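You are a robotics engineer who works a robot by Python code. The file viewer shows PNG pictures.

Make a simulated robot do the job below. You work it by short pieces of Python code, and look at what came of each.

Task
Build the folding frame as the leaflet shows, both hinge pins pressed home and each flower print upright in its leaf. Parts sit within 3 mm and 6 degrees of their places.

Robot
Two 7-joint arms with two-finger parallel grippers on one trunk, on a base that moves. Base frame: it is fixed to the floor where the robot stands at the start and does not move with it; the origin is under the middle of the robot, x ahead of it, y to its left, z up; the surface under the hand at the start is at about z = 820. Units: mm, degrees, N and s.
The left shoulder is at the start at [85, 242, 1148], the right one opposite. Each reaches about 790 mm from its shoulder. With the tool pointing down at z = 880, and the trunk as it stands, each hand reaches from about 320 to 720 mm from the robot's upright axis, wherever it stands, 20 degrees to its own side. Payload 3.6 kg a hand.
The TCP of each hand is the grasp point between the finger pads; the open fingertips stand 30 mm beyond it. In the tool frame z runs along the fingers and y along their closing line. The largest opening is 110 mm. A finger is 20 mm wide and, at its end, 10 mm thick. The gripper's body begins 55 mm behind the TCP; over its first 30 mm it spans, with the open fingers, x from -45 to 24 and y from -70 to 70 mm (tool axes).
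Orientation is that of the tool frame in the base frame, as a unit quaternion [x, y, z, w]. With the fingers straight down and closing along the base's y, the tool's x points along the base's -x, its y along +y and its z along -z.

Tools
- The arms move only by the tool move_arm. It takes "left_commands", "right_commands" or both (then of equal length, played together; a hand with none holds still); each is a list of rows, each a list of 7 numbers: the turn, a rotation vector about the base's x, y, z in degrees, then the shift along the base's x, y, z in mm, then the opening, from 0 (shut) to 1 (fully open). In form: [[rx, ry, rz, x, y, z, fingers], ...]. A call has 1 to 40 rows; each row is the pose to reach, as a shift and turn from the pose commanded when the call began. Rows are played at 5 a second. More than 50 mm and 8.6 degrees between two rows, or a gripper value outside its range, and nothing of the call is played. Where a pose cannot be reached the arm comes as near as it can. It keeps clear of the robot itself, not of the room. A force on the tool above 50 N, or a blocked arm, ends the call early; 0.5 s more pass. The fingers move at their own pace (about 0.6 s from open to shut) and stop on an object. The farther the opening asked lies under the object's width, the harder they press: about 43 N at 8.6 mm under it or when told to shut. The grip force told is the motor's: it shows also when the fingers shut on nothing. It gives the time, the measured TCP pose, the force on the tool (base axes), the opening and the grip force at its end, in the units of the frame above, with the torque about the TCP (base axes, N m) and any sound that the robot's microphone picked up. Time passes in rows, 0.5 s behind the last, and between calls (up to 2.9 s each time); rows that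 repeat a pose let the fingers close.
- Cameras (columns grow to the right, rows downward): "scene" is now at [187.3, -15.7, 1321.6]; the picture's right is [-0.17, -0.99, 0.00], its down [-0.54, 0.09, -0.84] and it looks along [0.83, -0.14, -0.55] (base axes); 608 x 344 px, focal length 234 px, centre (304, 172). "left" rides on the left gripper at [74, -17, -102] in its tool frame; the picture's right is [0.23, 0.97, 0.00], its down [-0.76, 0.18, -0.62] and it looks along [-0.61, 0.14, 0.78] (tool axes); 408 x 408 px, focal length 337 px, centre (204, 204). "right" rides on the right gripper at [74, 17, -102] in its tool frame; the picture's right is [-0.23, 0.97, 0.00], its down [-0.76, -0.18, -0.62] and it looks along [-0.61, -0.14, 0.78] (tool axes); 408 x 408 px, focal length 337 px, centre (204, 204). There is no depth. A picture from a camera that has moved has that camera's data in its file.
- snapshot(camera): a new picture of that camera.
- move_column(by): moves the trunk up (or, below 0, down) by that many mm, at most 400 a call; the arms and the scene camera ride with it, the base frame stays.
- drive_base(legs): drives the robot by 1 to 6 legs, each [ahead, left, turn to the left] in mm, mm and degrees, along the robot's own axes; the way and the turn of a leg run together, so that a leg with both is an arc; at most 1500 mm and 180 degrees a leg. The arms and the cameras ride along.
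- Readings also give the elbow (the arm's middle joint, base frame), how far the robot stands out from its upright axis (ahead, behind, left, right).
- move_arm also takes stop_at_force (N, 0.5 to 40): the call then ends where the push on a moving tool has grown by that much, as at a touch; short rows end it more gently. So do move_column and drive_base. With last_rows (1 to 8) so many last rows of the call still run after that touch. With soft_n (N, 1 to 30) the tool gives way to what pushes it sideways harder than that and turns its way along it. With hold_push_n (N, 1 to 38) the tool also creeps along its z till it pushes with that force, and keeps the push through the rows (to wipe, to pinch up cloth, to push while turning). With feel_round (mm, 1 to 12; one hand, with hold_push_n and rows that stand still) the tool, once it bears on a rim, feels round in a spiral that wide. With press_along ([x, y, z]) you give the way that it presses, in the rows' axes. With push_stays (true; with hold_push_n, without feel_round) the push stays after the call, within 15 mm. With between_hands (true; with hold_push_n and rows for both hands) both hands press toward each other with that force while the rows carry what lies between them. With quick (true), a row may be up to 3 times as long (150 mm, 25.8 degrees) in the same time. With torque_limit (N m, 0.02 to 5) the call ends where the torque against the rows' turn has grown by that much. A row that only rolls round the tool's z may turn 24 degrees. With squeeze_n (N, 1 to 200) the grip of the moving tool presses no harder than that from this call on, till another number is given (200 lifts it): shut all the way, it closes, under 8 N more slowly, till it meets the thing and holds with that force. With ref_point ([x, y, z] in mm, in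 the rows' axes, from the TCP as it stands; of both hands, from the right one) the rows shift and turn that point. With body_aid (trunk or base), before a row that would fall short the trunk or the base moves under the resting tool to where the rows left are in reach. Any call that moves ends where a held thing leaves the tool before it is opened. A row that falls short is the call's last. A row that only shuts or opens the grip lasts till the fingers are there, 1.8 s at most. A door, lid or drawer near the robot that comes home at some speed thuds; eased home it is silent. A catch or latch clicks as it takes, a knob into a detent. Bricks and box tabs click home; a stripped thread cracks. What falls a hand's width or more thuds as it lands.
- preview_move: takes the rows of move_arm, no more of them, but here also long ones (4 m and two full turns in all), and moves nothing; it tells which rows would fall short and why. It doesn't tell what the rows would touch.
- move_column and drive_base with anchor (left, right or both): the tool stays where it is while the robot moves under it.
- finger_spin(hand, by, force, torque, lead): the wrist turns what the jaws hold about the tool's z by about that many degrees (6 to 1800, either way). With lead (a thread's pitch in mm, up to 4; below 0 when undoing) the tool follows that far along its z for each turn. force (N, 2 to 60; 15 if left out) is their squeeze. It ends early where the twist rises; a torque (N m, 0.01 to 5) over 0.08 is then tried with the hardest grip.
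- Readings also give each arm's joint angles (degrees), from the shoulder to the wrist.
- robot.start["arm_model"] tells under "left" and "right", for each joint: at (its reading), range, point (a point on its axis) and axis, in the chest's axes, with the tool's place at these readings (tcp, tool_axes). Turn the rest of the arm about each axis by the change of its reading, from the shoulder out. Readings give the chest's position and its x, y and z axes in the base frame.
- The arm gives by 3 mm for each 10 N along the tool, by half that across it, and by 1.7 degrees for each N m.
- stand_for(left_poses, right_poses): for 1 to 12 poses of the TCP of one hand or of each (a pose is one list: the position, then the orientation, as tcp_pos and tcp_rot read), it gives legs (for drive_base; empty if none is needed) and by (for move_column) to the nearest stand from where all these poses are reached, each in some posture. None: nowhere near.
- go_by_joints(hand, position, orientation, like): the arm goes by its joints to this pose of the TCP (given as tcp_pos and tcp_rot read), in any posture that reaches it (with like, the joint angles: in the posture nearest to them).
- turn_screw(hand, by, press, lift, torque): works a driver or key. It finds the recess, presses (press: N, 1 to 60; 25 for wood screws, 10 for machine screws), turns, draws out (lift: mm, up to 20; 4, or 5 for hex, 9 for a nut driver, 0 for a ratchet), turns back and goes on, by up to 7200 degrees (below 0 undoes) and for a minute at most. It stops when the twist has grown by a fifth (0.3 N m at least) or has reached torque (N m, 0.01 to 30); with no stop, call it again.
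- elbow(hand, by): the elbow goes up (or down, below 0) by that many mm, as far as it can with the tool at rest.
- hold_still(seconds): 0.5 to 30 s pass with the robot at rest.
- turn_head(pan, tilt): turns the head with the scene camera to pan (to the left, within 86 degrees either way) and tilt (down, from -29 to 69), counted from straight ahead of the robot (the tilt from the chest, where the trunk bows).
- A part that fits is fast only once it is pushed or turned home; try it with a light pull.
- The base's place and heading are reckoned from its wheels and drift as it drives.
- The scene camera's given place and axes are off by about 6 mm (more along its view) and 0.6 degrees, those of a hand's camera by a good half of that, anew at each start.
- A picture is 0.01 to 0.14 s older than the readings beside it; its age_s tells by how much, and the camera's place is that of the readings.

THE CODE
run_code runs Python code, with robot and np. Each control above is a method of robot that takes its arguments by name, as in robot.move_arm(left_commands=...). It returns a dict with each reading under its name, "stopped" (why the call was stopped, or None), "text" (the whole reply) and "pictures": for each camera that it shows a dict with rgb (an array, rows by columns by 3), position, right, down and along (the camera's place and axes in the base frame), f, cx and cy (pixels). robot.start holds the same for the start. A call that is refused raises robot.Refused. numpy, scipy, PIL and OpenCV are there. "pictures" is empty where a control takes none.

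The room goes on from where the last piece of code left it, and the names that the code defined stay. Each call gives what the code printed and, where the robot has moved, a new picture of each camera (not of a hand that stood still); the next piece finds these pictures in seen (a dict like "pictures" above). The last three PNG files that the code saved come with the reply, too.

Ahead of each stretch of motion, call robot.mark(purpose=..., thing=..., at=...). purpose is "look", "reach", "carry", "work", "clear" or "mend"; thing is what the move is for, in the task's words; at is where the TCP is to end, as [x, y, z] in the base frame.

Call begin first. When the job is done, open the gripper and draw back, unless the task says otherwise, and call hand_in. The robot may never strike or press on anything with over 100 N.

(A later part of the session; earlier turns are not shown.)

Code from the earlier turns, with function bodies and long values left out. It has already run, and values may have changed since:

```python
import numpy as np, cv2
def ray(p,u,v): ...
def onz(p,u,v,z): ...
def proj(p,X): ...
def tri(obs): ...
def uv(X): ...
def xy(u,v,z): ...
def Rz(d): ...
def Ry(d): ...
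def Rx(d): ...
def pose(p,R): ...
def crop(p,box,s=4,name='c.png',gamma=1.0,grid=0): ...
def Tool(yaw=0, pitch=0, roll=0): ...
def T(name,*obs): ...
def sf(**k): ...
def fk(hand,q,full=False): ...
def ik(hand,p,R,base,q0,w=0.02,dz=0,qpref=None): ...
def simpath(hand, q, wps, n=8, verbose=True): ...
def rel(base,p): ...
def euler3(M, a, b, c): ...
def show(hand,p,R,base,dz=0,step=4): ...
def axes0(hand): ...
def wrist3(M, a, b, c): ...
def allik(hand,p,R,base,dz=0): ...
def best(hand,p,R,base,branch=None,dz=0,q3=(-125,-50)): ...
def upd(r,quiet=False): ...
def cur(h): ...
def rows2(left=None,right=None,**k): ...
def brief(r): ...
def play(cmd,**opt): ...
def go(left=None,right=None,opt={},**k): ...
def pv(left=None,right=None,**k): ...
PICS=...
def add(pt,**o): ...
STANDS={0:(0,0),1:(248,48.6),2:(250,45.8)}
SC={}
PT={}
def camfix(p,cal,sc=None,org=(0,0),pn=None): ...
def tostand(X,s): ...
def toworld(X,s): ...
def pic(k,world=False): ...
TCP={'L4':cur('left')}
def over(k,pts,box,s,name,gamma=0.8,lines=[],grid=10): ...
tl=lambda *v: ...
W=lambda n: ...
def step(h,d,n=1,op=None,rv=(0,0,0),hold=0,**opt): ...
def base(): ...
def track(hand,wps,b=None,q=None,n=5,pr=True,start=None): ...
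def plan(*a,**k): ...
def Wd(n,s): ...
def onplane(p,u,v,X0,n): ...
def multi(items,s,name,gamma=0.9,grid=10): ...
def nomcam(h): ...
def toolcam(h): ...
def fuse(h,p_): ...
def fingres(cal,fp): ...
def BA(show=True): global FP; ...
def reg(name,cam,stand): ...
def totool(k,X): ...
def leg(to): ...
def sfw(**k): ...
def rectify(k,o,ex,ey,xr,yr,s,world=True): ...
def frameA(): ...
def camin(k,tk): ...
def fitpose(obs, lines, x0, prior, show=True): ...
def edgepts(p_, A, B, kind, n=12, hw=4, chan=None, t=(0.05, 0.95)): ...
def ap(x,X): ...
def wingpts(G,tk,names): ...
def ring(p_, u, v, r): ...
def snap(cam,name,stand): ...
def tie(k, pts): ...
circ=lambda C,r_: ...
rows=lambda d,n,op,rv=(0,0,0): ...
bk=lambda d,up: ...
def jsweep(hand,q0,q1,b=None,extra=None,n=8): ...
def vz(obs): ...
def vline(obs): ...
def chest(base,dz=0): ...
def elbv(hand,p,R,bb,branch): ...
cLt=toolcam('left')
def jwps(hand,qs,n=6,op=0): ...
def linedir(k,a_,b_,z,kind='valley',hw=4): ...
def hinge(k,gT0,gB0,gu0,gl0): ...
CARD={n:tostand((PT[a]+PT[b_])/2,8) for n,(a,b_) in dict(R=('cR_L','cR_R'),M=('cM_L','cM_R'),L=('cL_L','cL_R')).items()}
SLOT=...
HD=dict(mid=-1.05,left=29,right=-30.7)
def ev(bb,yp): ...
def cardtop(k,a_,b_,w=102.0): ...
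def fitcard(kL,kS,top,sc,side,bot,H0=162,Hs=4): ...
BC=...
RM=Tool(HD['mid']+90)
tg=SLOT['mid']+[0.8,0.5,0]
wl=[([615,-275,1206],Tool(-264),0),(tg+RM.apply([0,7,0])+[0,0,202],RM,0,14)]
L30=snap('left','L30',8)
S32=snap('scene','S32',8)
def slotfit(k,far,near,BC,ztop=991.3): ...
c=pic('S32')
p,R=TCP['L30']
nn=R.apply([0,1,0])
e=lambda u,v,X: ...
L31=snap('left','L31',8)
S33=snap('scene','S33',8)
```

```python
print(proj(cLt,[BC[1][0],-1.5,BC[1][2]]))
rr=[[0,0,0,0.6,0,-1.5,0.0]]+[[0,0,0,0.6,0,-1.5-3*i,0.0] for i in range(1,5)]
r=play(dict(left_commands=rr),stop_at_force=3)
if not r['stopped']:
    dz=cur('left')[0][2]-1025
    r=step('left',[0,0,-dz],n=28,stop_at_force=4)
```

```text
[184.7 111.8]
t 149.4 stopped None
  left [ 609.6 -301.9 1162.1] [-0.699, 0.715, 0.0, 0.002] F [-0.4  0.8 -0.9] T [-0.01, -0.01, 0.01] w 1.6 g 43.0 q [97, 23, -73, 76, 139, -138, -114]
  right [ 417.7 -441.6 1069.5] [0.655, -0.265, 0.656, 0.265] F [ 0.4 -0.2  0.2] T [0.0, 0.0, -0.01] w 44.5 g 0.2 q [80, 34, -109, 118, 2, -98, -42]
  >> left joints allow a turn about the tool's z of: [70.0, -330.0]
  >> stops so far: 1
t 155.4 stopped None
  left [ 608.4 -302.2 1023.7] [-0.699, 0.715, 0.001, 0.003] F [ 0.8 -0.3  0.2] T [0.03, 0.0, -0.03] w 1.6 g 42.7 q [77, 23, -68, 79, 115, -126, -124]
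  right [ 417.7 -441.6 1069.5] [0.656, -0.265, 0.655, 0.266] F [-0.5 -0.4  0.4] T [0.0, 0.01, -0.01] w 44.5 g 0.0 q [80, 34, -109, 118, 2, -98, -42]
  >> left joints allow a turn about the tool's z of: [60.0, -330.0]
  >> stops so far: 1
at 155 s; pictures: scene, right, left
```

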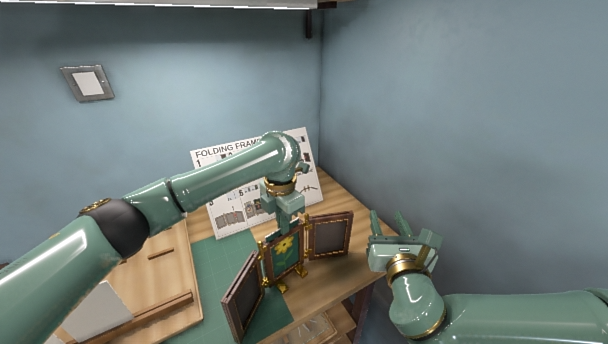

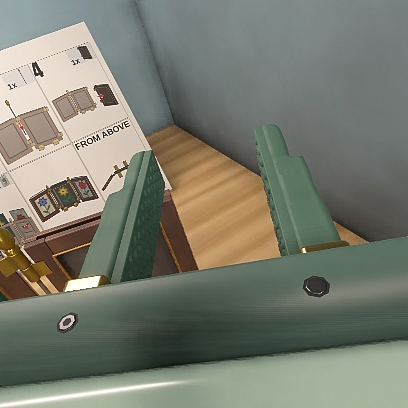

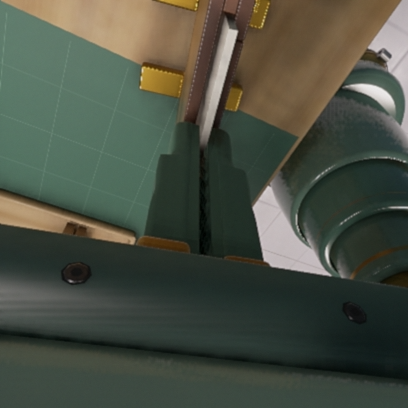

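```python
robot.mark(purpose="clear",thing="flower print",at=[609,-302,1060])
r=play(dict(left_commands=[[0,0,0,0,0,0,0.16],[0,0,0,0,0,0,0.2],[0,0,0,0,0,8,0.25],[0,0,0,0,0,24,0.28],[0,0,0,0,0,36,0.3]]))
L32=snap('left','L32',8); S34=snap('scene','S34',8)
multi([(L32,(165,0,255,200)),(S34,(250,200,320,300))],6,'a.png',0.8,10)
```

```text
t 157.4 stopped None
  left [ 608.9 -302.6 1059.9] [-0.699, 0.715, -0.002, 0.004] F [-0.4  0.7 -0.3] T [0.02, 0.04, 0.01] w 32.8 g 0.1 q [82, 24, -69, 80, 121, -129, -121]
  right [ 417.6 -441.6 1069.5] [0.656, -0.265, 0.655, 0.265] F [0.7 0.3 0. ] T [0.02, -0.03, 0.02] w 44.5 g 0.1 q [80, 34, -109, 118, 2, -98, -42]
  >> left joints allow a turn about the tool's z of: [70.0, -330.0]
  >> stops so far: 1
at 157 s; pictures: scene, left, a.png
```

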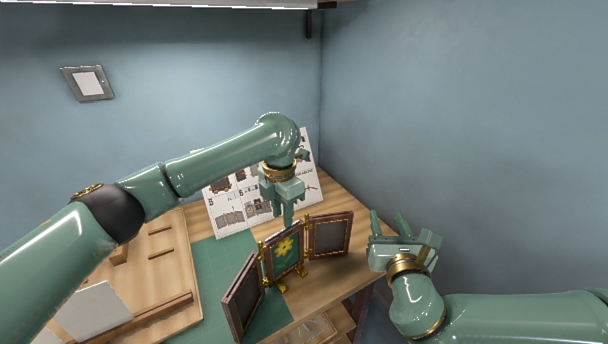

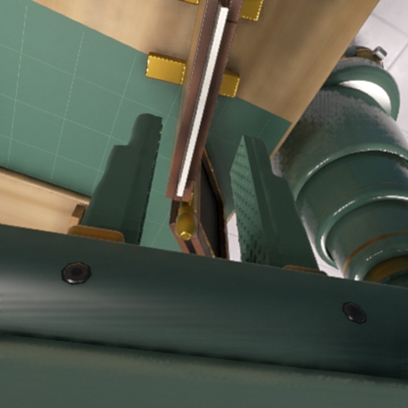

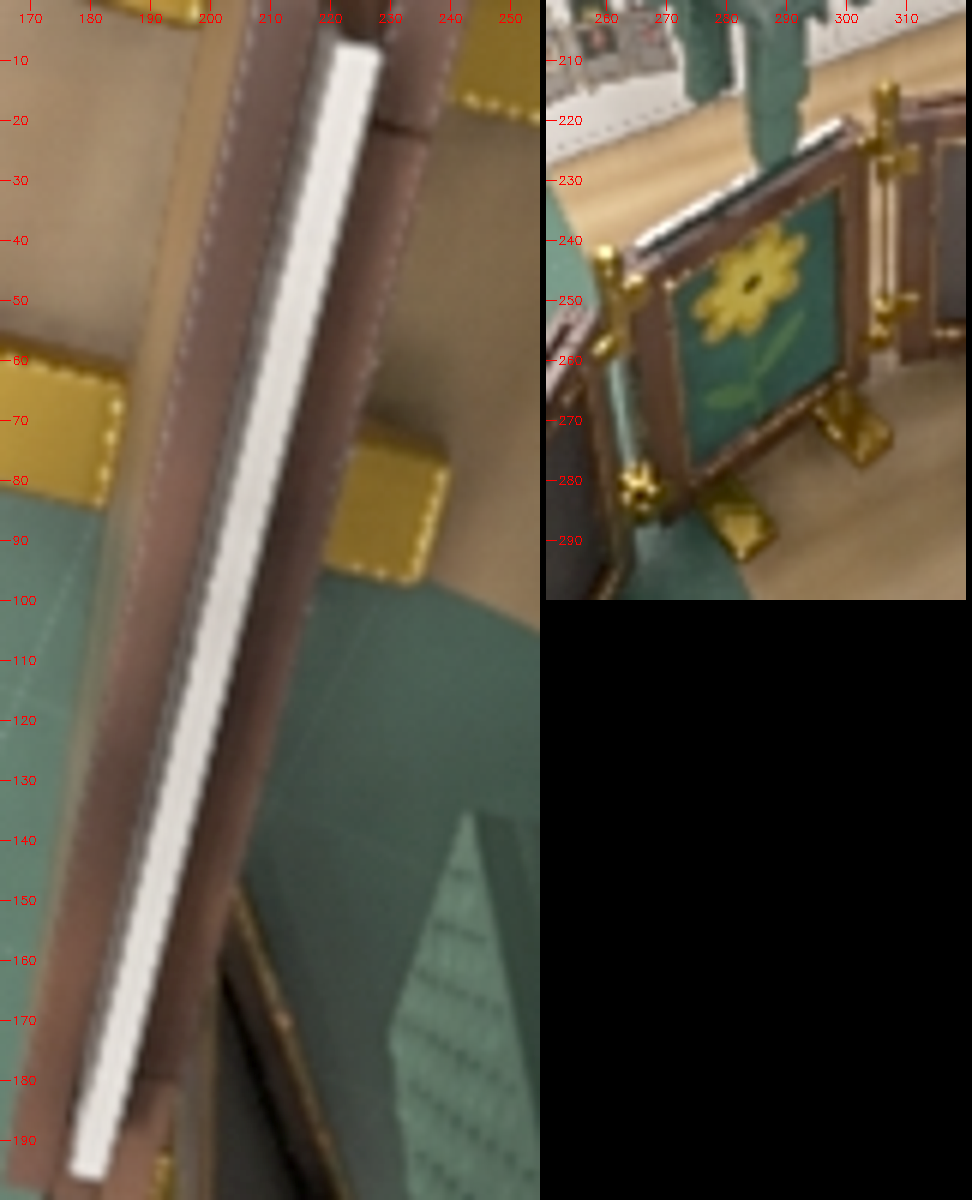

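```python
def topz(k,a_,b_):
    c=pic(k); z0,z1=990,1010; w0,w1=[np.linalg.norm(onz(c,*a_,z)-onz(c,*b_,z)) for z in (z0,z1)]; return z0+(101.75-w0)/(w1-w0)*(z1-z0)
print(topz('L32',(224.5,7.5),(179.3,196.3)))
p,R=cur('left')
wl=[(p+[25,70,30],Tool(-240),0.3),(CARD['M']+[-25,-75,95],Tool(-140),0.3),(CARD['M']+[0,0,68],Tool(-102.9),0.3,25)]
track('left',wl+[(CARD['M']+[0,0,14],Tool(-102.9))]); pv(left=wl+[(CARD['M']+[0,0,14],Tool(-102.9),0.3)])
```

```text
999.4774319567456
   q [  83.   37.  -66.   95.  132. -136.  -83.] jump 8 margin 28 el [ 685.   41. 1202.]
   q [  96.   87.  -85.  118.  132. -116.  -18.] jump 20 margin 26 el [ 666.  300. 1253.]
   q [ 41. 104. -44. 117. 125. -93.  -6.] jump 27 margin 26 el [ 626.  347. 1308.]
   q [ 52.  99. -61. 116. 115. -88.  -7.] jump 4 margin 27 el [ 634.  345. 1277.]
{'left_commands': 27} every row is in reach
at 157 s; pictures: scene
```

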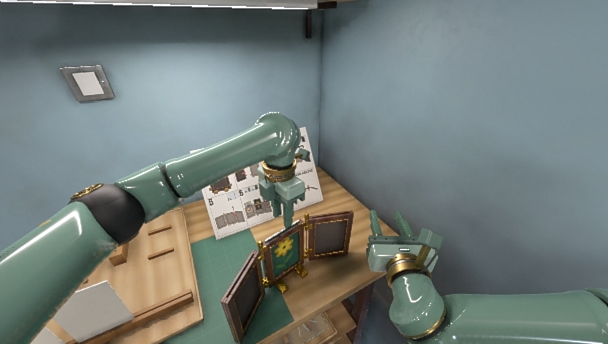

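```python
robot.mark(purpose="reach",thing="flower print",at=(CARD['M']+[0,0,14]).round().tolist())
r=go(left=wl)
L33=snap('left','L33',8)
over('L33',[tostand(PT[n],8) for n in('cM_L','cM_R')],(160,0,260,200),6,'a.png',0.8,grid=10)
```

```text
t 163.0 stopped None
  left [ 754.3   95.8 1062.2] [0.782, 0.623, 0.002, 0.002] F [-0.7 -0.2 -0.8] T [-0.03, 0.03, -0.02] w 32.8 g 0.1 q [89, 99, -84, 116, 125, -108, 1]
  right [ 417.7 -441.5 1069.5] [0.656, -0.265, 0.655, 0.265] F [ 0.3 -0.9 -0.4] T [0.02, 0.02, -0.02] w 44.5 g 0.0 q [80, 34, -109, 118, 2, -98, -42]
  >> left joints allow a turn about the tool's z of: [170.0, -170.0]
  >> stops so far: 1
at 163 s; pictures: scene, left, a.png
```

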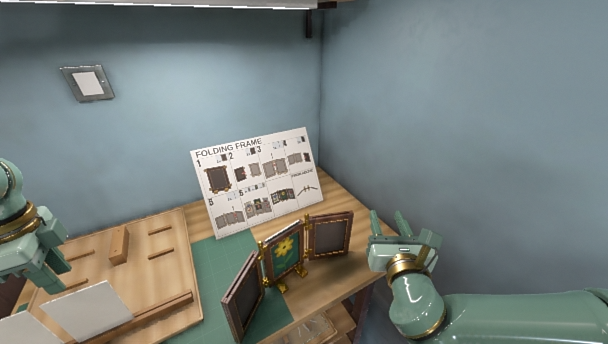

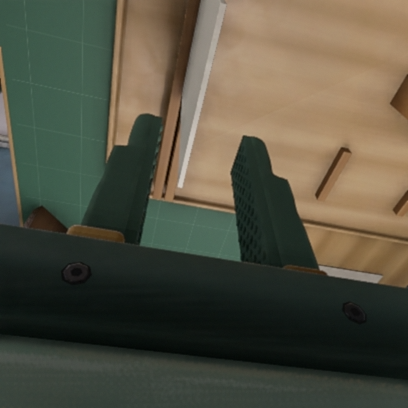

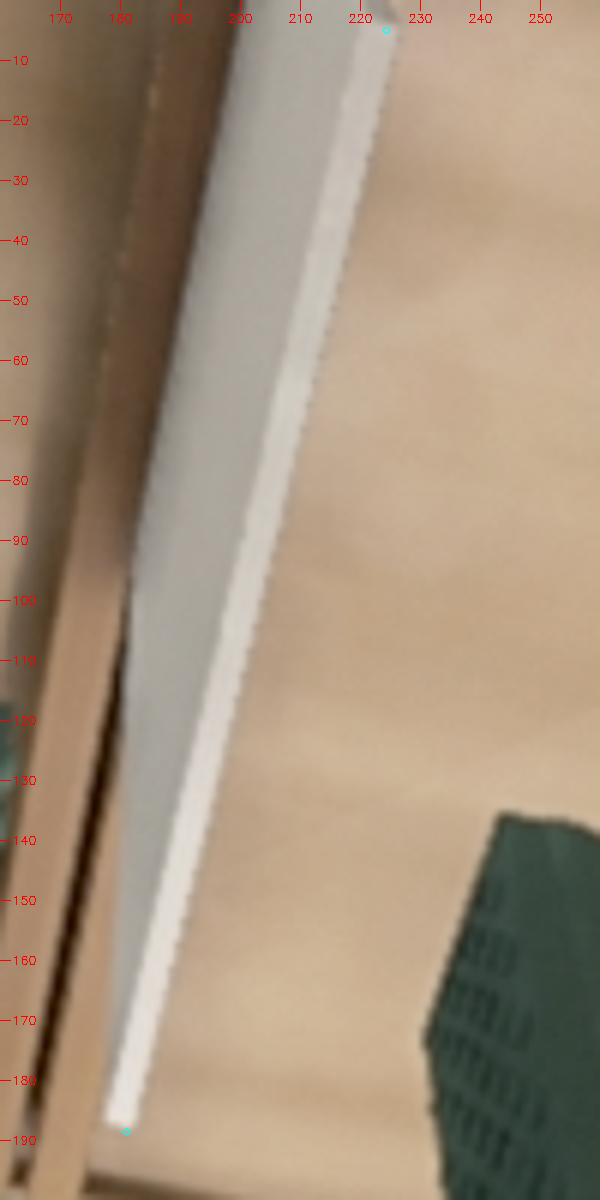

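```python
C0,y0=cardtop('L33',(223.3,4.3),(180,187.7)); print(C0,y0)
print('back face at rack top',[totool('L33',onz(pic('L33'),u,v,845)) for u,v in [(182,94),(199.7,3)]])
p,R=TCP['L33']; RPk=Tool(-102.9); G=C0+RPk.apply([0,-3.4,0]); G[2]=1007.3
rr=plan('left',[(G+[0,0,22],RPk,0.22,22),(G,RPk,0.22,18)],start=(p,R))
rr+=[rr[-1][:6]+[0.0]]*3
r=play({'left_commands':rr})
p,R=cur('left')
wl=[(p+[0,0,40],R,0,18),(p+[-35,-110,135],Tool(-150),0),([610,-150,1205],Tool(-240),0)]
track('left',wl); pv(left=wl)
```

```text
ends [49.9 -0.5 68.6] [-51.4  -0.2  68.4] width 101.3
[754.1  94.8 993.3] -102.71368109710201
back face at rack top [array([-49.4,  -5.7, 216.7]), array([ 28. ,  -6.2, 216.8])]
t 165.4 stopped None
  left [ 751.6   94.5 1006.4] [0.783, 0.623, 0.001, -0.001] F [-1.3 -0.7  0.1] T [0.01, 0.02, 0.0] w 1.6 g 43.3 q [88, 98, -93, 116, 115, -96, -4]
  right [ 417.7 -441.4 1069.6] [0.656, -0.265, 0.655, 0.266] F [ 0.5 -0.4 -1. ] T [-0.01, -0.03, -0.01] w 44.5 g 0.1 q [80, 34, -109, 118, 2, -98, -43]
  >> left joints allow a turn about the tool's z of: [170.0, -170.0]
  >> stops so far: 1
   q [  73.  100.  -73.  117.  122. -101.   -1.] jump 6 margin 27 el [ 627.  354. 1267.]
   q [  74.   76.  -50.  115.  149. -141.   -5.] jump 43 margin 15 el [ 687.  255. 1233.]
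   q [ 100.   48.  -67.  110.  163. -149.  -63.] jump 18 margin 1 el [ 702.   98. 1277.]
{'left_commands': 24} every row is in reach
at 165 s; pictures: scene, left
```

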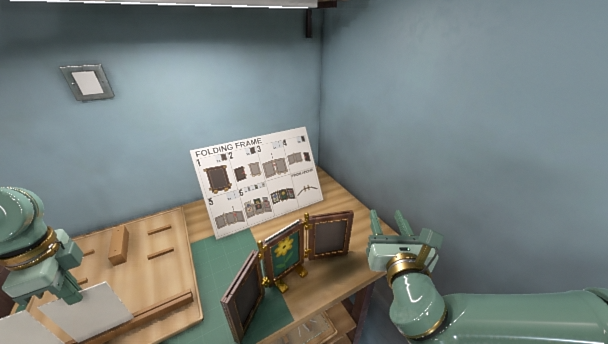

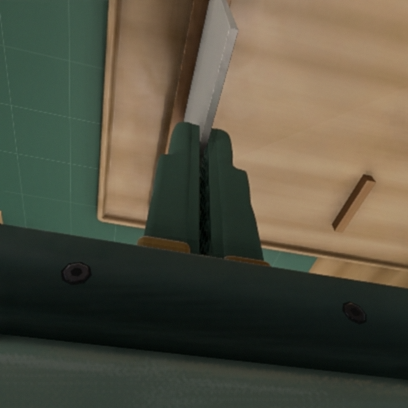

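```python
robot.mark(purpose="carry",thing="flower print",at=[577,-165,1025])
wl=[(p+[0,0,40],R,0,18),(p+[-30,-120,135],Tool(-150),0),([630,-165,1203],Tool(-240),0)]
c=rows2(left=wl); t=robot.preview_move(**c)['text']; print(t)
if t.startswith('every row'):
    r=play(c); L34=snap('left','L34',8); S35=snap('scene','S35',8)
    multi([(S35,(170,160,250,285)),(L34,(175,0,290,150))],7,'a.png',0.85,10)
```

```text
every row is in reach
t 170.6 stopped None
  left [ 629.8 -165.6 1204.2] [0.866, -0.499, 0.0, -0.001] F [-0.4  0.2 -0.3] T [-0.03, 0.0, -0.02] w 1.6 g 43.4 q [106, 48, -78, 104, 155, -138, -77]
  right [ 417.3 -441.4 1069.6] [0.656, -0.264, 0.655, 0.265] F [-0.1  0.6  0.3] T [-0.02, -0.01, 0.01] w 44.5 g 0.0 q [80, 34, -109, 118, 2, -98, -42]
  >> left joints allow a turn about the tool's z of: [110.0, -290.0]
  >> stops so far: 1
at 171 s; pictures: scene, right, left, a.png
```

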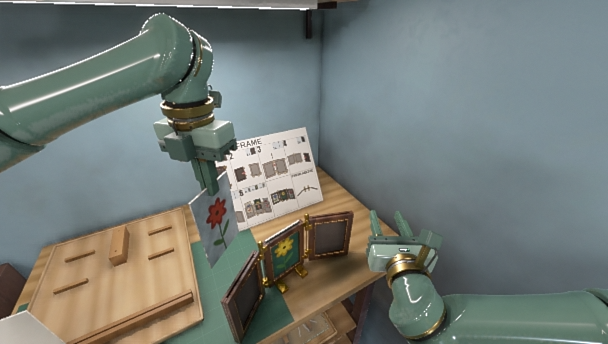

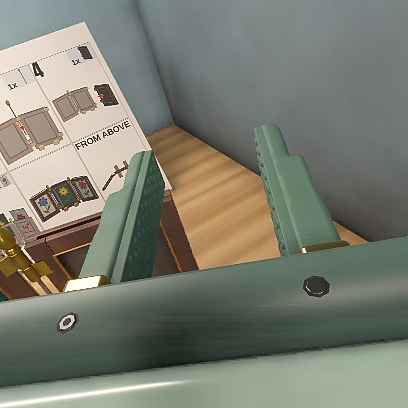

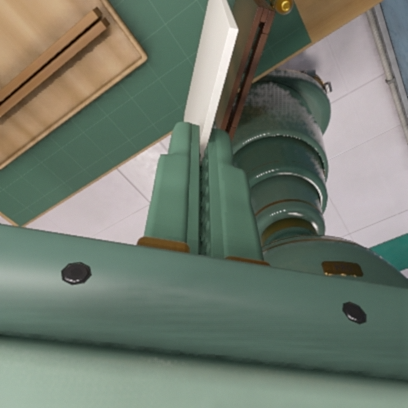

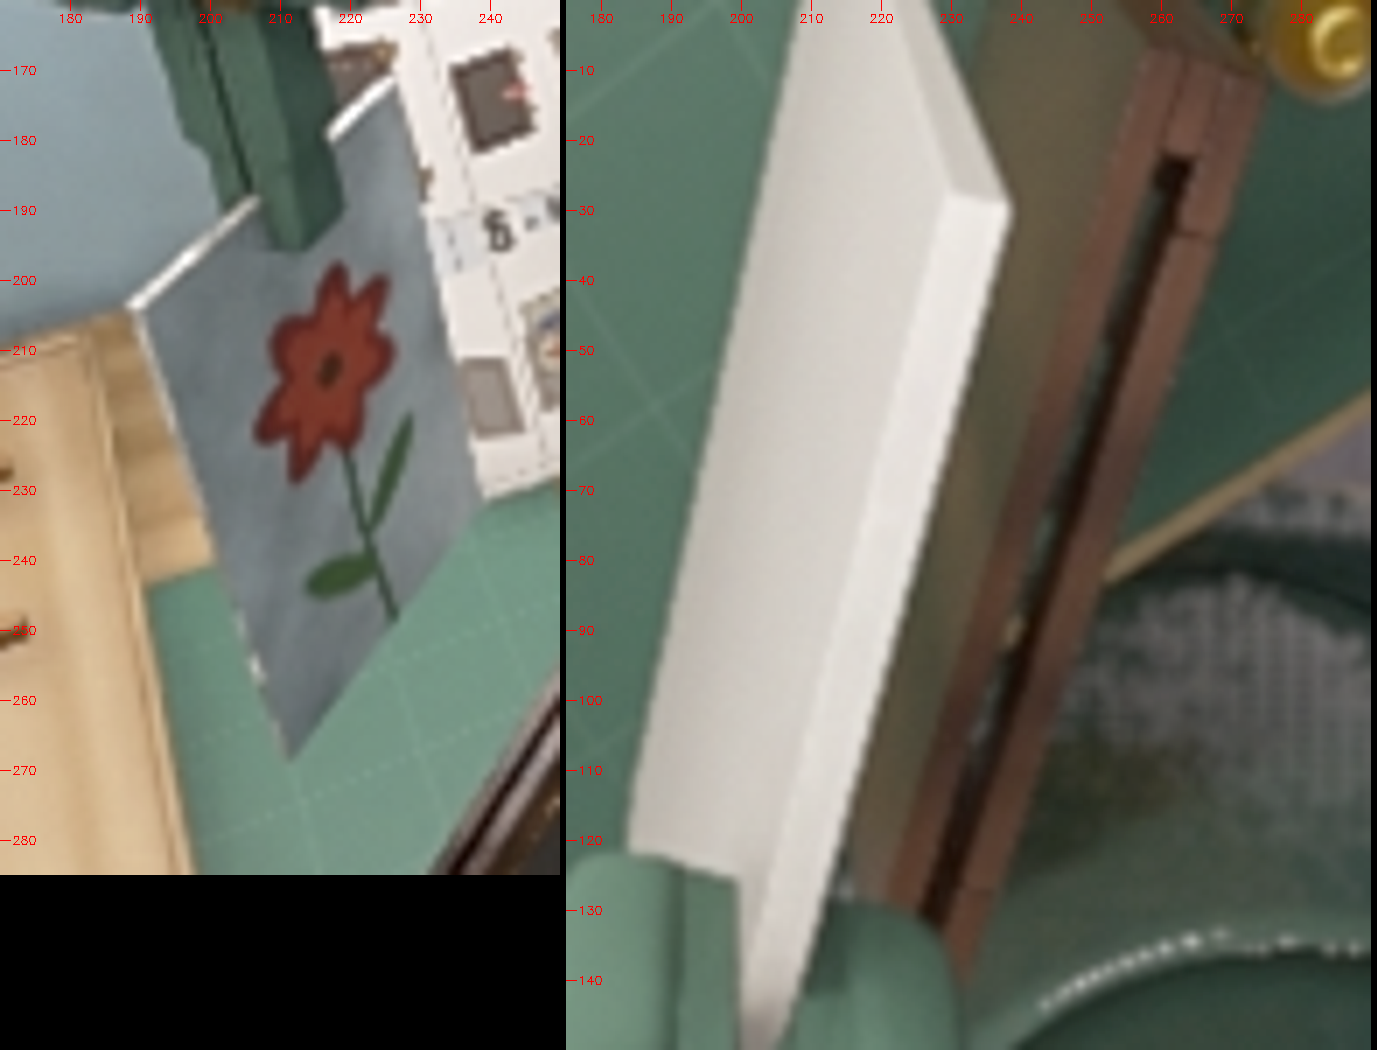

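```python
xc,BC=fitcard('L34','S35',[(229.3,27.3),(238.7,29.1)],{(-1,0):(189.6,204.6),(1,0):(226.7,171.8),(-1,1):(211.3,269),(1,1):(239.5,232)},[(220.3,0),(226.5,0)],[(207.8,1),(184,120)],H0=164,Hs=1)
bb=(*xy(215,72,0)[:2],-58); print(ev(bb,-103),[best('left',[*SLOT['right'][:2],z],Tool(HD['right']+90),bb,-1)[:2] for z in (1195,1024)])
robot.mark(purpose="carry",thing="flower print",at=[571,-435,1025])
r=upd(robot.drive_base(legs=[leg(bb)]),True); brief(r); print(base(),uv(np.array(r['right_elbow'])))
```

```text
[0.03, -0.22, 15.5, -0.08, -0.37, -0.02, 164.31, -1.18, -0.6, 0.15] 
 sd [0.16, 0.18, 0.74, 0.08, 0.18, 0.18, 0.75, 0.58, 0.56, 0.7] 
 [ 0.2 -0.4 -0.1  0.7 -0.1 -0.1 -0.1 -0.1 -0.1 -0.1 -0.1  0.6  0.4 -0.4
  1.  -0.5  0.1  0.2  0.7 -0.2 -1.  -0.2  0.  -0.7  0.8 -0.1 -0.7 -0.
  0.3 -1.5 -0.8  0.2]
bottom corners [49.86, -0.01, 180.13] [-51.93, 0.02, 179.47]
[12. -1. -1. 19. 16. 27.] [(np.float64(25.836555415231658), array([ 103.5,    2.8,  -73.9,   48.9,  137.1, -137.3, -144.2])), (np.float64(22.338462785543413), array([  73.6,    0.6,  -50.6,   57. ,   99.5, -135.7, -149.7]))]
t 172.4 stopped None
  left [ 661.1 -226.8 1203. ] [0.839, -0.544, 0.0, -0.001] F [-0.7  0.  -0.2] T [0.0, 0.01, 0.01] w 1.6 g 43.2 q [106, 48, -78, 104, 155, -138, -77]
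  right [ 420.7 -478.6 1070.4] [0.641, -0.298, 0.64, 0.3] F [ 0.5 -0.7  0.3] T [-0.04, 0.03, 0.03] w 44.5 g 0.0 q [80, 34, -109, 118, 2, -98, -42]
  >> stops so far: 1
(224.4, 23.8, -57.9) [ 147.6 -427.  1169.9]
at 172 s; pictures: scene, right, left
```

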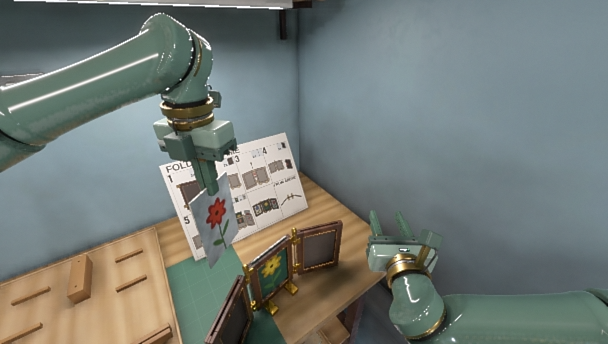

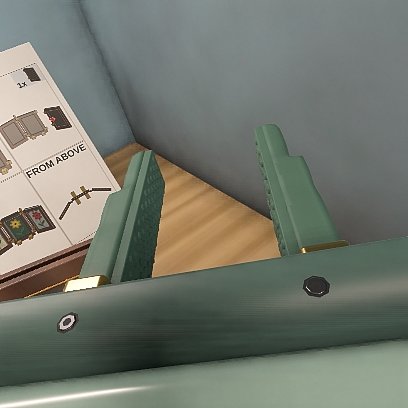

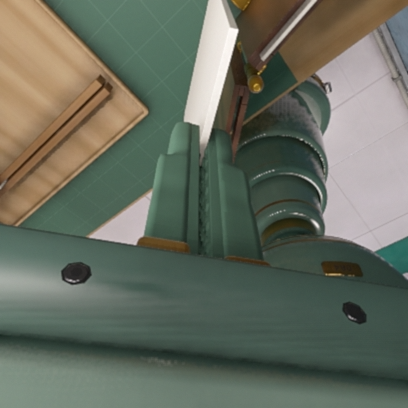

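```python
STANDS[9]=base()[:2]; SC[9]=SC[8].copy()
RM=Tool(HD['right']+90); tg=SLOT['right']+RM.apply([1,0,0])
wl=[([620,-350,1209],Tool(-280),0),(tg+RM.apply([0,7,0])+[0,0,216],RM,0),(tg+RM.apply([0,7,0])+[0,0,202],RM,0,12)]
c=rows2(left=wl); t=robot.preview_move(**c)['text']; print(t)
if t.startswith('every row'):
    r=play(c); L35=snap('left','L35',9); S36=snap('scene','S36',9)
    multi([(L35,(160,0,240,135)),(S36,(285,195,355,250))],8,'a.png',0.8,10)
```

```text
every row is in reach
t 175.0 stopped None
  left [ 566.  -433.  1194.9] [-0.495, 0.869, 0.002, 0.001] F [-0.1 -0.2 -0.3] T [-0.01, 0.01, -0.01] w 1.6 g 43.1 q [100, 3, -69, 51, 136, -142, -139]
  right [ 420.8 -478.7 1070.2] [0.641, -0.299, 0.64, 0.3] F [0.4 0.4 0. ] T [0.0, 0.01, -0.01] w 44.5 g 0.0 q [79, 34, -109, 118, 2, -98, -42]
  >> left joints allow a turn about the tool's z of: [40.0, -340.0]
  >> stops so far: 1
at 175 s; pictures: scene, right, left, a.png
```

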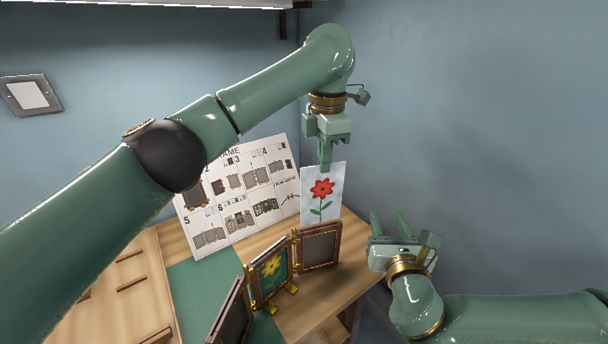

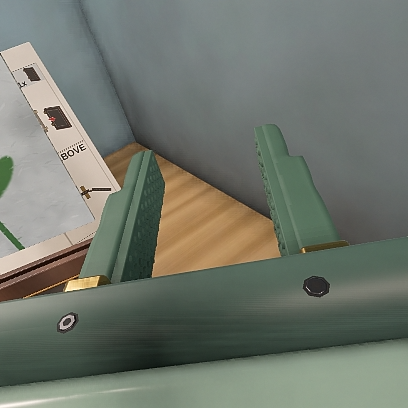

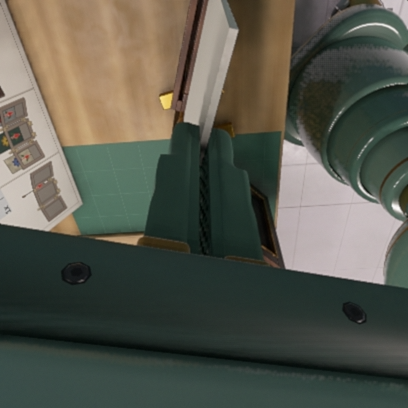

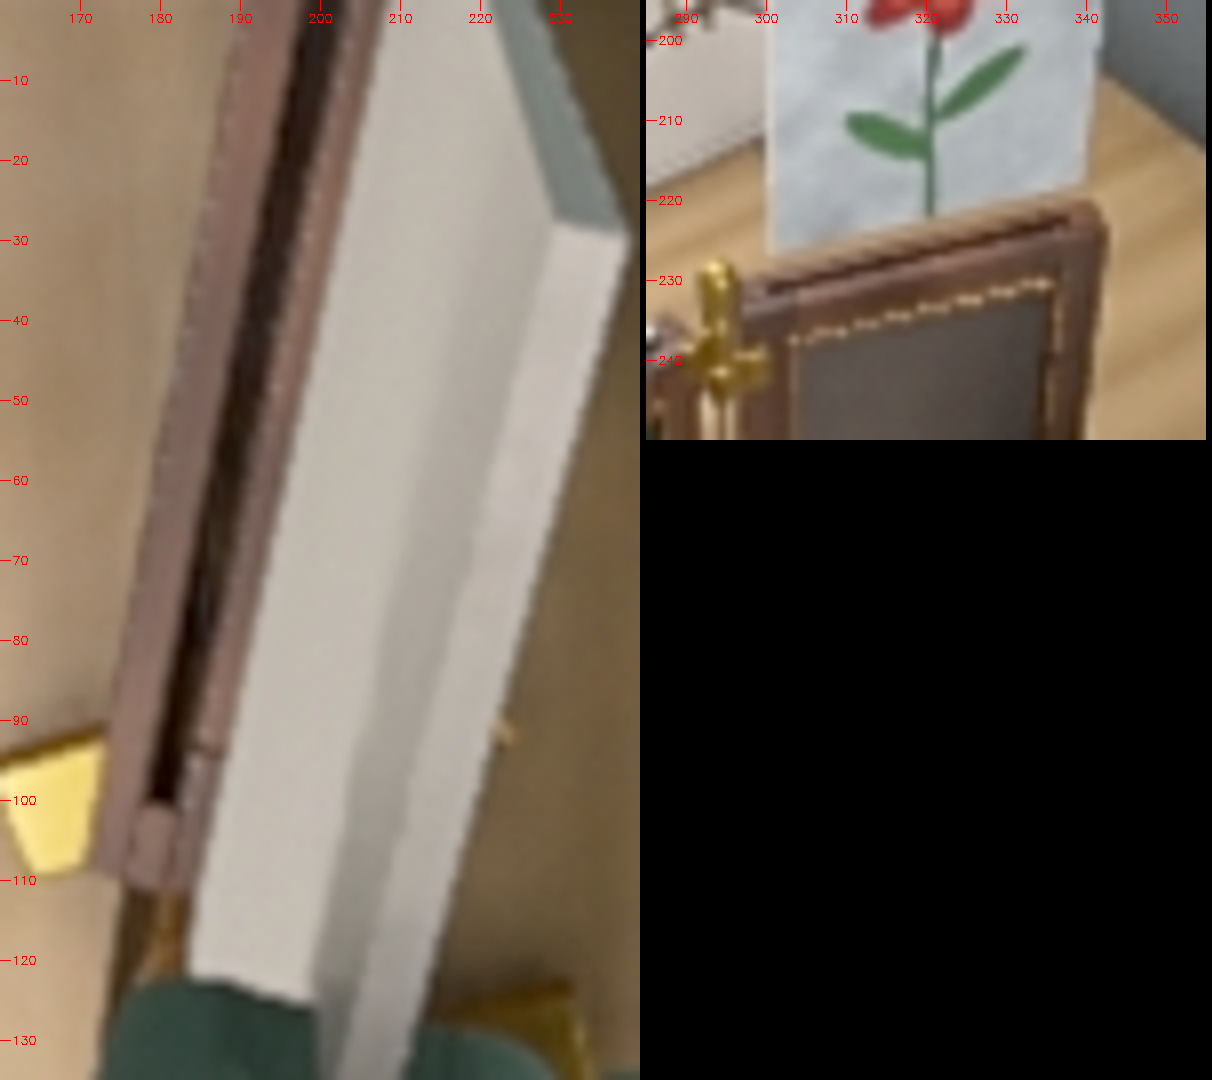

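```python
import inspect
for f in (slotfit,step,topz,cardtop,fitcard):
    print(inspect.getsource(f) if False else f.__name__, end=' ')
d,dy=slotfit('L35',(179.9,100.3),(199.8,0),BC)
print(d,dy)
print(cur('left')[0], BC)
```

```text
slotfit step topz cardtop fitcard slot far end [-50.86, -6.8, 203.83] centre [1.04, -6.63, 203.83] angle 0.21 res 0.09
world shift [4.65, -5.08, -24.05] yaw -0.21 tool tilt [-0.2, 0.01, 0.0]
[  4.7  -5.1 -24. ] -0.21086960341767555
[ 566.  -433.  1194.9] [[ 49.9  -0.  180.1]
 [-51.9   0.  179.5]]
at 175 s; pictures: none, as the robot has not moved
```

```python
p0=cur('left')[0]
robot.mark(purpose="work",thing="flower print",at=list(p0+np.array([d[0],d[1],d[2]+3.3])))
r=step('left',[d[0],d[1],d[2]+3.3],n=3,rv=(0,0,dy))
snap('left','L36',9); snap('scene','S37',9)
from PIL import Image
im=Image.fromarray(pic('L36')['rgb']); im.crop((130,0,290,160)).resize((960,960),Image.BICUBIC).save('/tmp/a.png')
im=Image.fromarray(pic('S37')['rgb']); im.crop((280,190,360,250)).resize((960,720),Image.BICUBIC).save('/tmp/b.png')
```

```text
t 176.1 stopped None
  left [ 570.9 -439.3 1172.4] [-0.493, 0.87, 0.002, 0.002] F [ 0.1 -0.5 -1.4] T [-0.02, 0.02, 0.0] w 1.6 g 43.0 q [98, 2, -67, 50, 131, -140, -142]
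  right [ 420.6 -478.7 1070.3] [0.641, -0.299, 0.64, 0.3] F [0.1 0.  0.8] T [-0.03, -0.03, -0.01] w 44.5 g 0.0 q [79, 34, -109, 118, 2, -98, -42]
  >> left joints allow a turn about the tool's z of: [40.0, -340.0]
  >> stops so far: 1
at 176 s; pictures: scene, right, left, a.png, b.png
```

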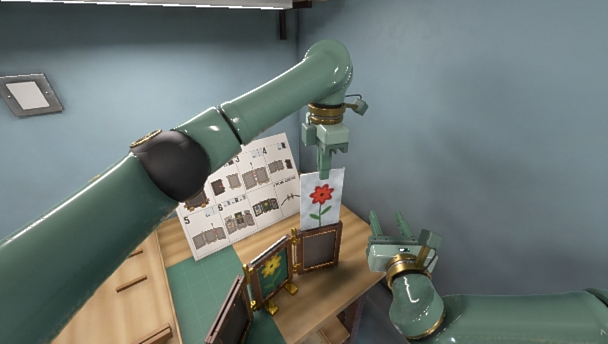

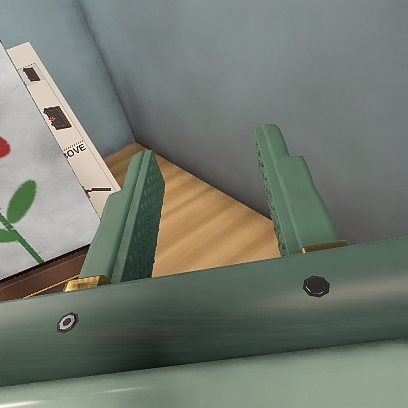

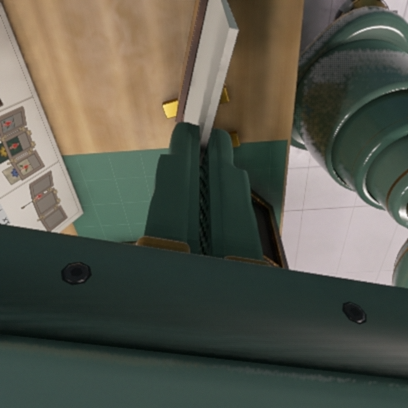

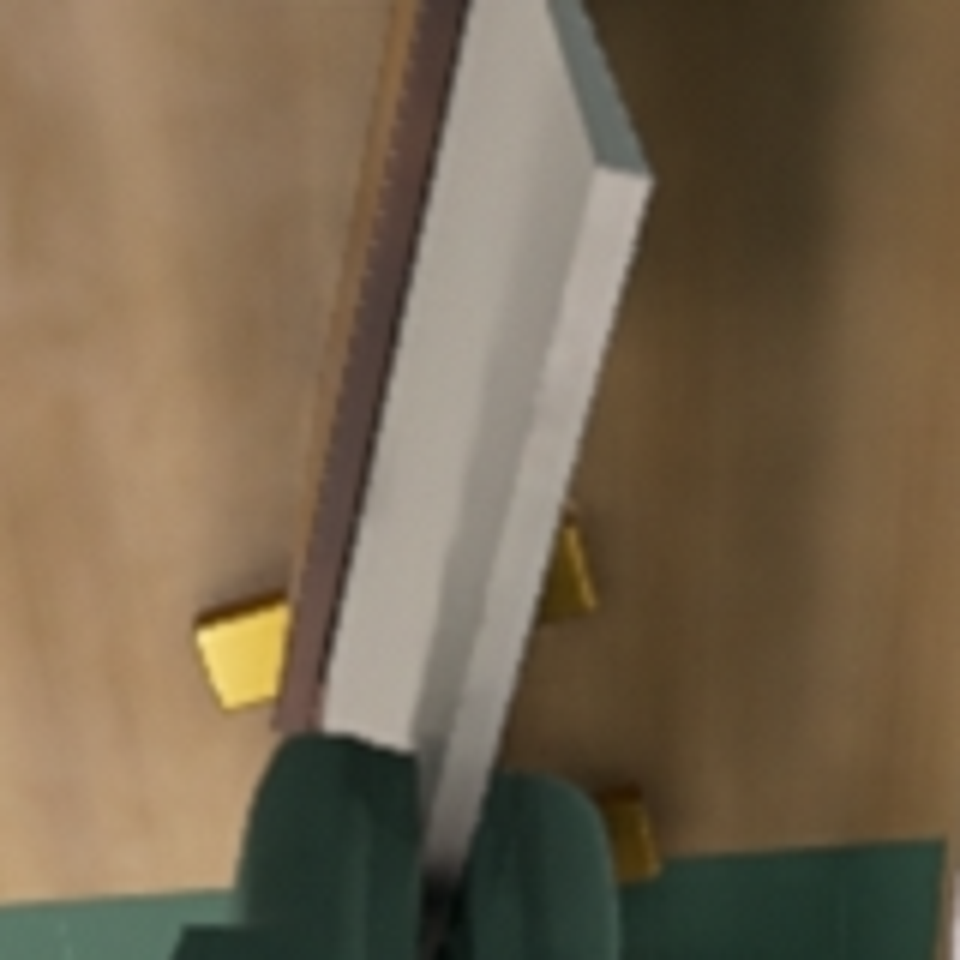

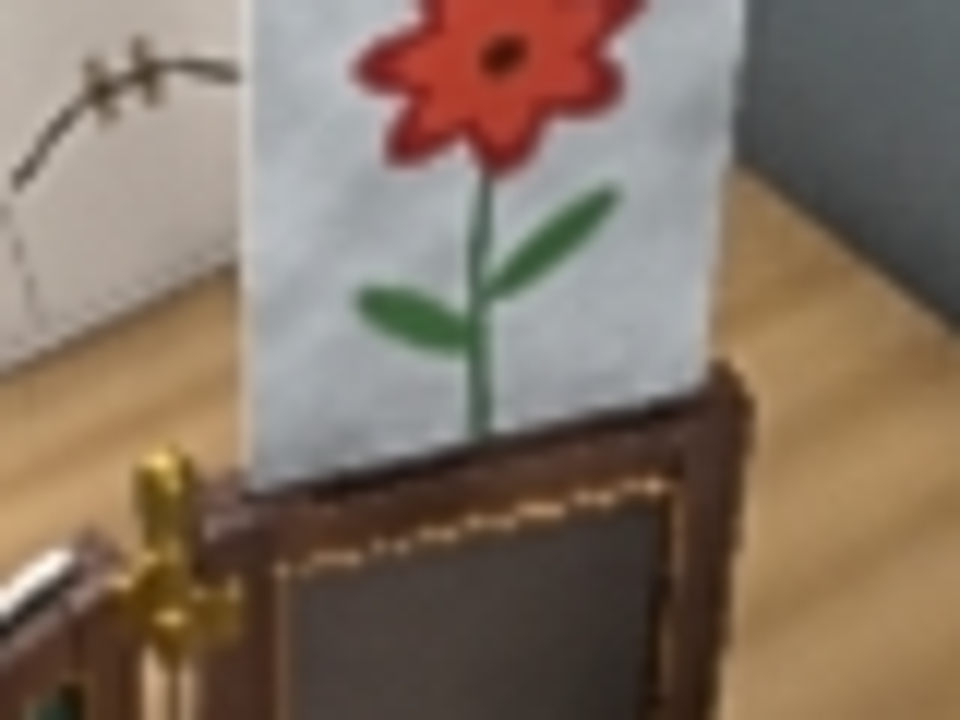

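```python
print([k for k in TCP.keys()][-14:])
from PIL import ImageOps
def enh(k,box,s=10,g=0.6):
    a=pic(k)['rgb'].astype(float)/255
    a=(a**g*255).astype(np.uint8)
    im=Image.fromarray(a).crop(box); return im.resize((im.width*s,im.height*s),Image.BICUBIC)
ims=[enh(k,(165,0,225,130),8) for k in ['L35','L36']]
W=sum(i.width for i in ims); o=Image.new('RGB',(W,ims[0].height)); x=0
for i in ims: o.paste(i,(x,0)); x+=i.width
o.save('/tmp/a.png')
for k in ['L35','L36']: print(k,TCP[k])
a=pic('L36')['rgb'].astype(int)
for row in (10,40,70,100,110):
    c=int(208-row*0.21); print(row,c-10,a[row,c-10:c+5].mean(1).round().astype(int))
```

```text
['L23', 'L24', 'L25', 'L26', 'L27', 'L28', 'L29', 'L30', 'L31', 'L32', 'L33', 'L34', 'L35', 'L36']
L35 (array([ 565.2, -432.9, 1195. ]), Rotation.from_matrix(array([[-0.5, -0.9,  0. ],
                            [-0.9,  0.5,  0. ],
                            [-0. ,  0. , -1. ]])))
L36 (array([ 569.2, -438.2, 1172.7]), Rotation.from_matrix(array([[-0.5, -0.9,  0. ],
                            [-0.9,  0.5,  0. ],
                            [-0. ,  0. , -1. ]])))
10 195 [ 98  99  92  84  70  65  65  63  64  59  54 106 151 159 155]
40 189 [ 89  91  91  88  76  70  67  68  65  49  80 144 160 158 157]
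70 183 [102  97  84  76  73  70  70  69  62  46  96 153 161 159 160]
100 177 [ 94 101  88  84  86  85  84  82  66  77 139 165 166 164 164]
110 174 [170 170 156  97  80  89  86  87  81  56  79 147 169 168 165]
at 176 s; pictures: a.png
```

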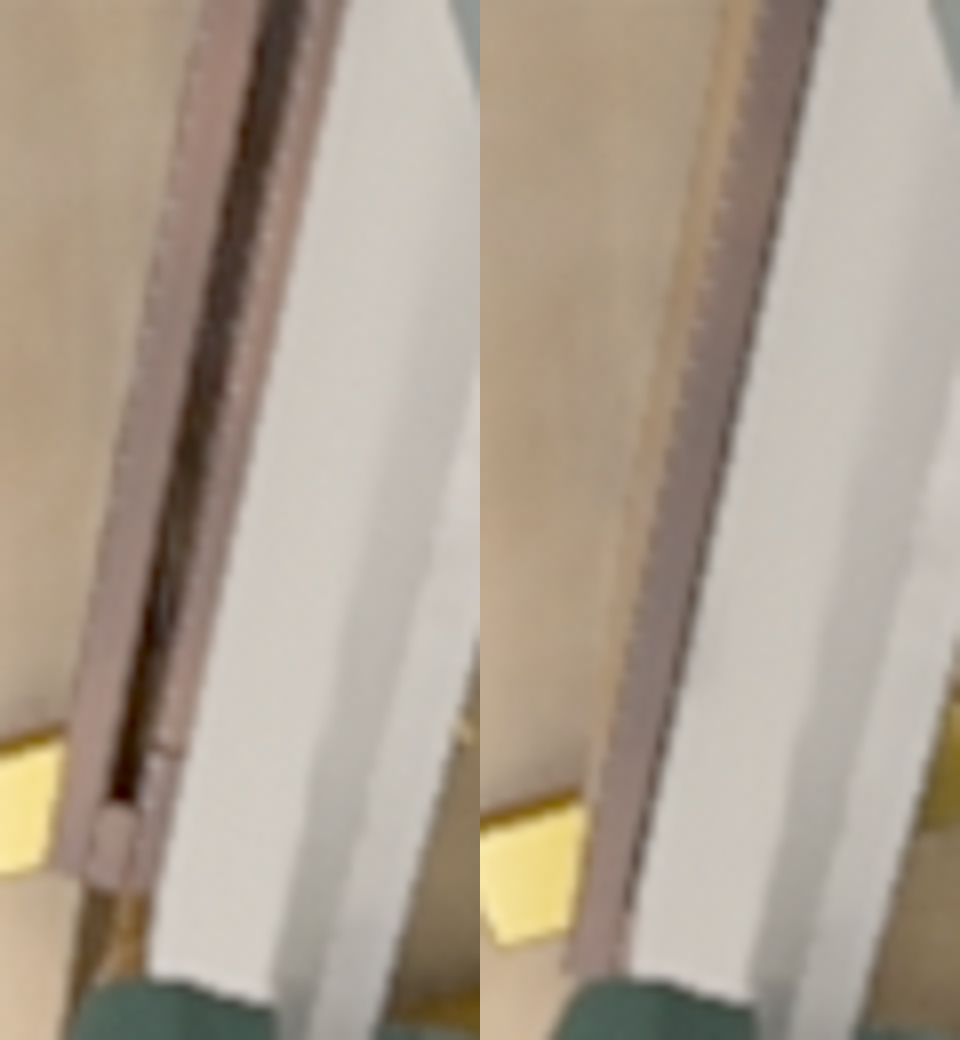

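```python
from scipy.ndimage import map_coordinates
def prof(k,zt,xs,ys):
    # sample picture on the plane z=zt of the tool frame
    P=pic(k); a=P['rgb'].astype(float)
    p,R=TCP[k]
    out=np.zeros((len(xs),len(ys),3))
    for i,x in enumerate(xs):
        X=np.array([p+R.apply([x,y,zt]) for y in ys])
        px=np.array([proj(k,q) for q in X])
        for c in range(3): out[i,:,c]=map_coordinates(a[:,:,c],[px[:,1]-0.5,px[:,0]-0.5],order=1,mode='nearest')
    return out
ys=np.arange(-18,3,0.1)
import matplotlib; matplotlib.use('Agg'); import matplotlib.pyplot as plt
fig,ax=plt.subplots(3,1,figsize=(10,10))
for j,(x0,x1) in enumerate([(-48,-30),(-25,0),(5,25)]):
    xs=np.linspace(x0,x1,40)
    for k,sh in (('L35',6.63),('L36',0)):
        zt=TCP[k][0][2]-991.3
        o=prof(k,zt,xs,ys-sh).mean((0,2))
        ax[j].plot(ys,o,label=k)
    ax[j].grid(); ax[j].legend(); ax[j].set_xticks(np.arange(-18,3,1))
plt.tight_layout(); plt.savefig('/tmp/a.png',dpi=90)
```

```text
Traceback (most recent call last):
  File "code136", line 13, in <module>
    import matplotlib; matplotlib.use('Agg'); import matplotlib.pyplot as plt
    ^^^^^^^^^^^^^^^^^
ModuleNotFoundError: No module named 'matplotlib'
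at 176 s; pictures: none, as the robot has not moved
```

```python
ys=np.arange(-12,2.1,0.5)
print('y    ',' '.join('%5.1f'%y for y in ys))
for j,(x0,x1) in enumerate([(-48,-30),(-25,0),(5,25)]):
    xs=np.linspace(x0,x1,40)
    for k,sh in (('L35',6.63),('L36',0)):
        zt=TCP[k][0][2]-991.3
        o=prof(k,zt,xs,ys-sh).mean((0,2))
        print(k,j,' '.join('%5.0f'%v for v in o))
# earlier (yellow) pictures
for k in ['L27','L28','L29','L30','L31','L32','L33','L34']:
    print(k,TCP[k][0].round(1))
```

```text
y     -12.0 -11.5 -11.0 -10.5 -10.0  -9.5  -9.0  -8.5  -8.0  -7.5  -7.0  -6.5  -6.0  -5.5  -5.0  -4.5  -4.0  -3.5  -3.0  -2.5  -2.0  -1.5  -1.0  -0.5   0.0   0.5   1.0   1.5   2.0
Traceback (most recent call last):
  File "code137", line 7, in <module>
    o=prof(k,zt,xs,ys-sh).mean((0,2))
      ~~~~^^^^^^^^^^^^^^^
  File "code136", line 9, in prof
    px=np.array([proj(k,q) for q in X])
                 ~~~~^^^^^
  File "code2", line 10, in proj
    X=np.array(X,float)-p['position']; w=X@p['along']
                        ~^^^^^^^^^^^^
TypeError: string indices must be integers, not 'str'
at 176 s; pictures: none, as the robot has not moved
```

```python
def prof(k,zt,xs,ys):
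    P=pic(k); a=P['rgb'].astype(float)
    p,R=TCP[k]
    out=np.zeros((len(xs),len(ys),3))
    for i,x in enumerate(xs):
        X=np.array([p+R.apply([x,y,zt]) for y in ys])
        px=np.array([proj(P,q) for q in X])
        for c in range(3): out[i,:,c]=map_coordinates(a[:,:,c],[px[:,1]-0.5,px[:,0]-0.5],order=1,mode='nearest')
    return out
print('y    ',' '.join('%5.1f'%y for y in ys))
for j,(x0,x1) in enumerate([(-48,-30),(-25,0),(5,25)]):
    xs=np.linspace(x0,x1,40)
    for k,sh in (('L35',6.63),('L36',0)):
        zt=TCP[k][0][2]-991.3
        o=prof(k,zt,xs,ys-sh).mean((0,2))
        print(k,j,' '.join('%5.0f'%v for v in o))
for k in ['L27','L28','L29','L30','L31','L32','L33','L34']:
    print(k,TCP[k][0].round(1))
```

```text
y     -12.0 -11.5 -11.0 -10.5 -10.0  -9.5  -9.0  -8.5  -8.0  -7.5  -7.0  -6.5  -6.0  -5.5  -5.0  -4.5  -4.0  -3.5  -3.0  -2.5  -2.0  -1.5  -1.0  -0.5   0.0   0.5   1.0   1.5   2.0
L35 0   103   104   104   104   105   107   108   106   101    95    93    96    98    99    99    99    99    97    89    73    50    29    13     8    10    14    22    33    50
L36 0   106   106   106   108   111   113   113   107    96    84    82    82    83    82    82    82    81    76    66    56    66    97   133   157   164   165   164   164   164
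L35 1   113   113   112   113   114   116   117   113   102    89    85    85    85    85    85    85    86    86    82    69    49    30    20    19    21    21    24    30    44
L36 1   110   111   109   104   101   100    99    97    90    80    75    72    72    70    70    70    69    67    60    53    64    95   130   151   157   157   157   158   159
L35 2   115   115   114   113   112   112   111   108   101    92    91    92    92    90    89    88    88    89    86    76    56    35    21    19    20    21    23    29    44
L36 2   108   107   103    96    92    92    94    95    92    85    81    76    73    71    69    68    68    67    61    54    64    96   134   153   158   157   157   157   158
L27 [ 726.3  -21.7 1064. ]
L28 [ 725.7  -21.7 1008.2]
L29 [ 649.5 -158.8 1203.3]
L30 [ 602.5 -301.3 1193.3]
L31 [ 608.  -302.4 1174.7]
L32 [ 608.8 -301.9 1059.5]
L33 [ 754.3   95.3 1061.8]
L34 [ 629.4 -165.7 1204. ]
at 176 s; pictures: none, as the robot has not moved
```

```python
xs=np.arange(-58,-44,0.5)
print('x  ',' '.join('%5.1f'%y for y in xs))
for k,yy in (('L36',np.array([-2.6,-2.3,-2.0])),):
    zt=TCP[k][0][2]-991.3
    print(k,' '.join('%5.0f'%v for v in prof(k,zt,xs,yy).mean((1,2))))
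k='L31'; zt=TCP[k][0][2]-991.3
print(k,' '.join('%5.0f'%v for v in prof(k,zt,xs,np.array([-2.9,-2.6,-2.3])).mean((1,2))))
p,R=TCP['L36']
for c in BC: print(proj(pic('L36'),p+R.apply([c[0],-1.5,c[2]])), proj(pic('S37'),p+R.apply([c[0],1.5,c[2]])))
ims=[enh(k,(170,95,200,130),16,0.7) for k in ['L31','L36']]
W=sum(i.width for i in ims); o=Image.new('RGB',(W,ims[0].height)); x=0
for i in ims: o.paste(i,(x,0)); x+=i.width
o.save('/tmp/a.png')
ims=[enh('S37',(292,220,312,240),24,0.7),enh('S37',(328,212,348,232),24,0.7)]
W=sum(i.width for i in ims); o=Image.new('RGB',(W,ims[0].height)); x=0
for i in ims: o.paste(i,(x,0)); x+=i.width
o.save('/tmp/b.png')
```

```text
x   -58.0 -57.5 -57.0 -56.5 -56.0 -55.5 -55.0 -54.5 -54.0 -53.5 -53.0 -52.5 -52.0 -51.5 -51.0 -50.5 -50.0 -49.5 -49.0 -48.5 -48.0 -47.5 -47.0 -46.5 -46.0 -45.5 -45.0 -44.5
L36    89    88    83    82    82    83    84    84    83    75    67    62    58    61    62    64    67    67    64    60    56    52    54    56    60    64    63    58
L31    59    58    58    60    63    65    67    66    64    63    61    51    43    38    34    38    41    39    38    36    34    33    34    33    36    37    37    35
[213.3 -22.1] [338.6 222.4]
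[184.3 113.5] [301.3 230.8]
at 176 s; pictures: a.png, b.png
```

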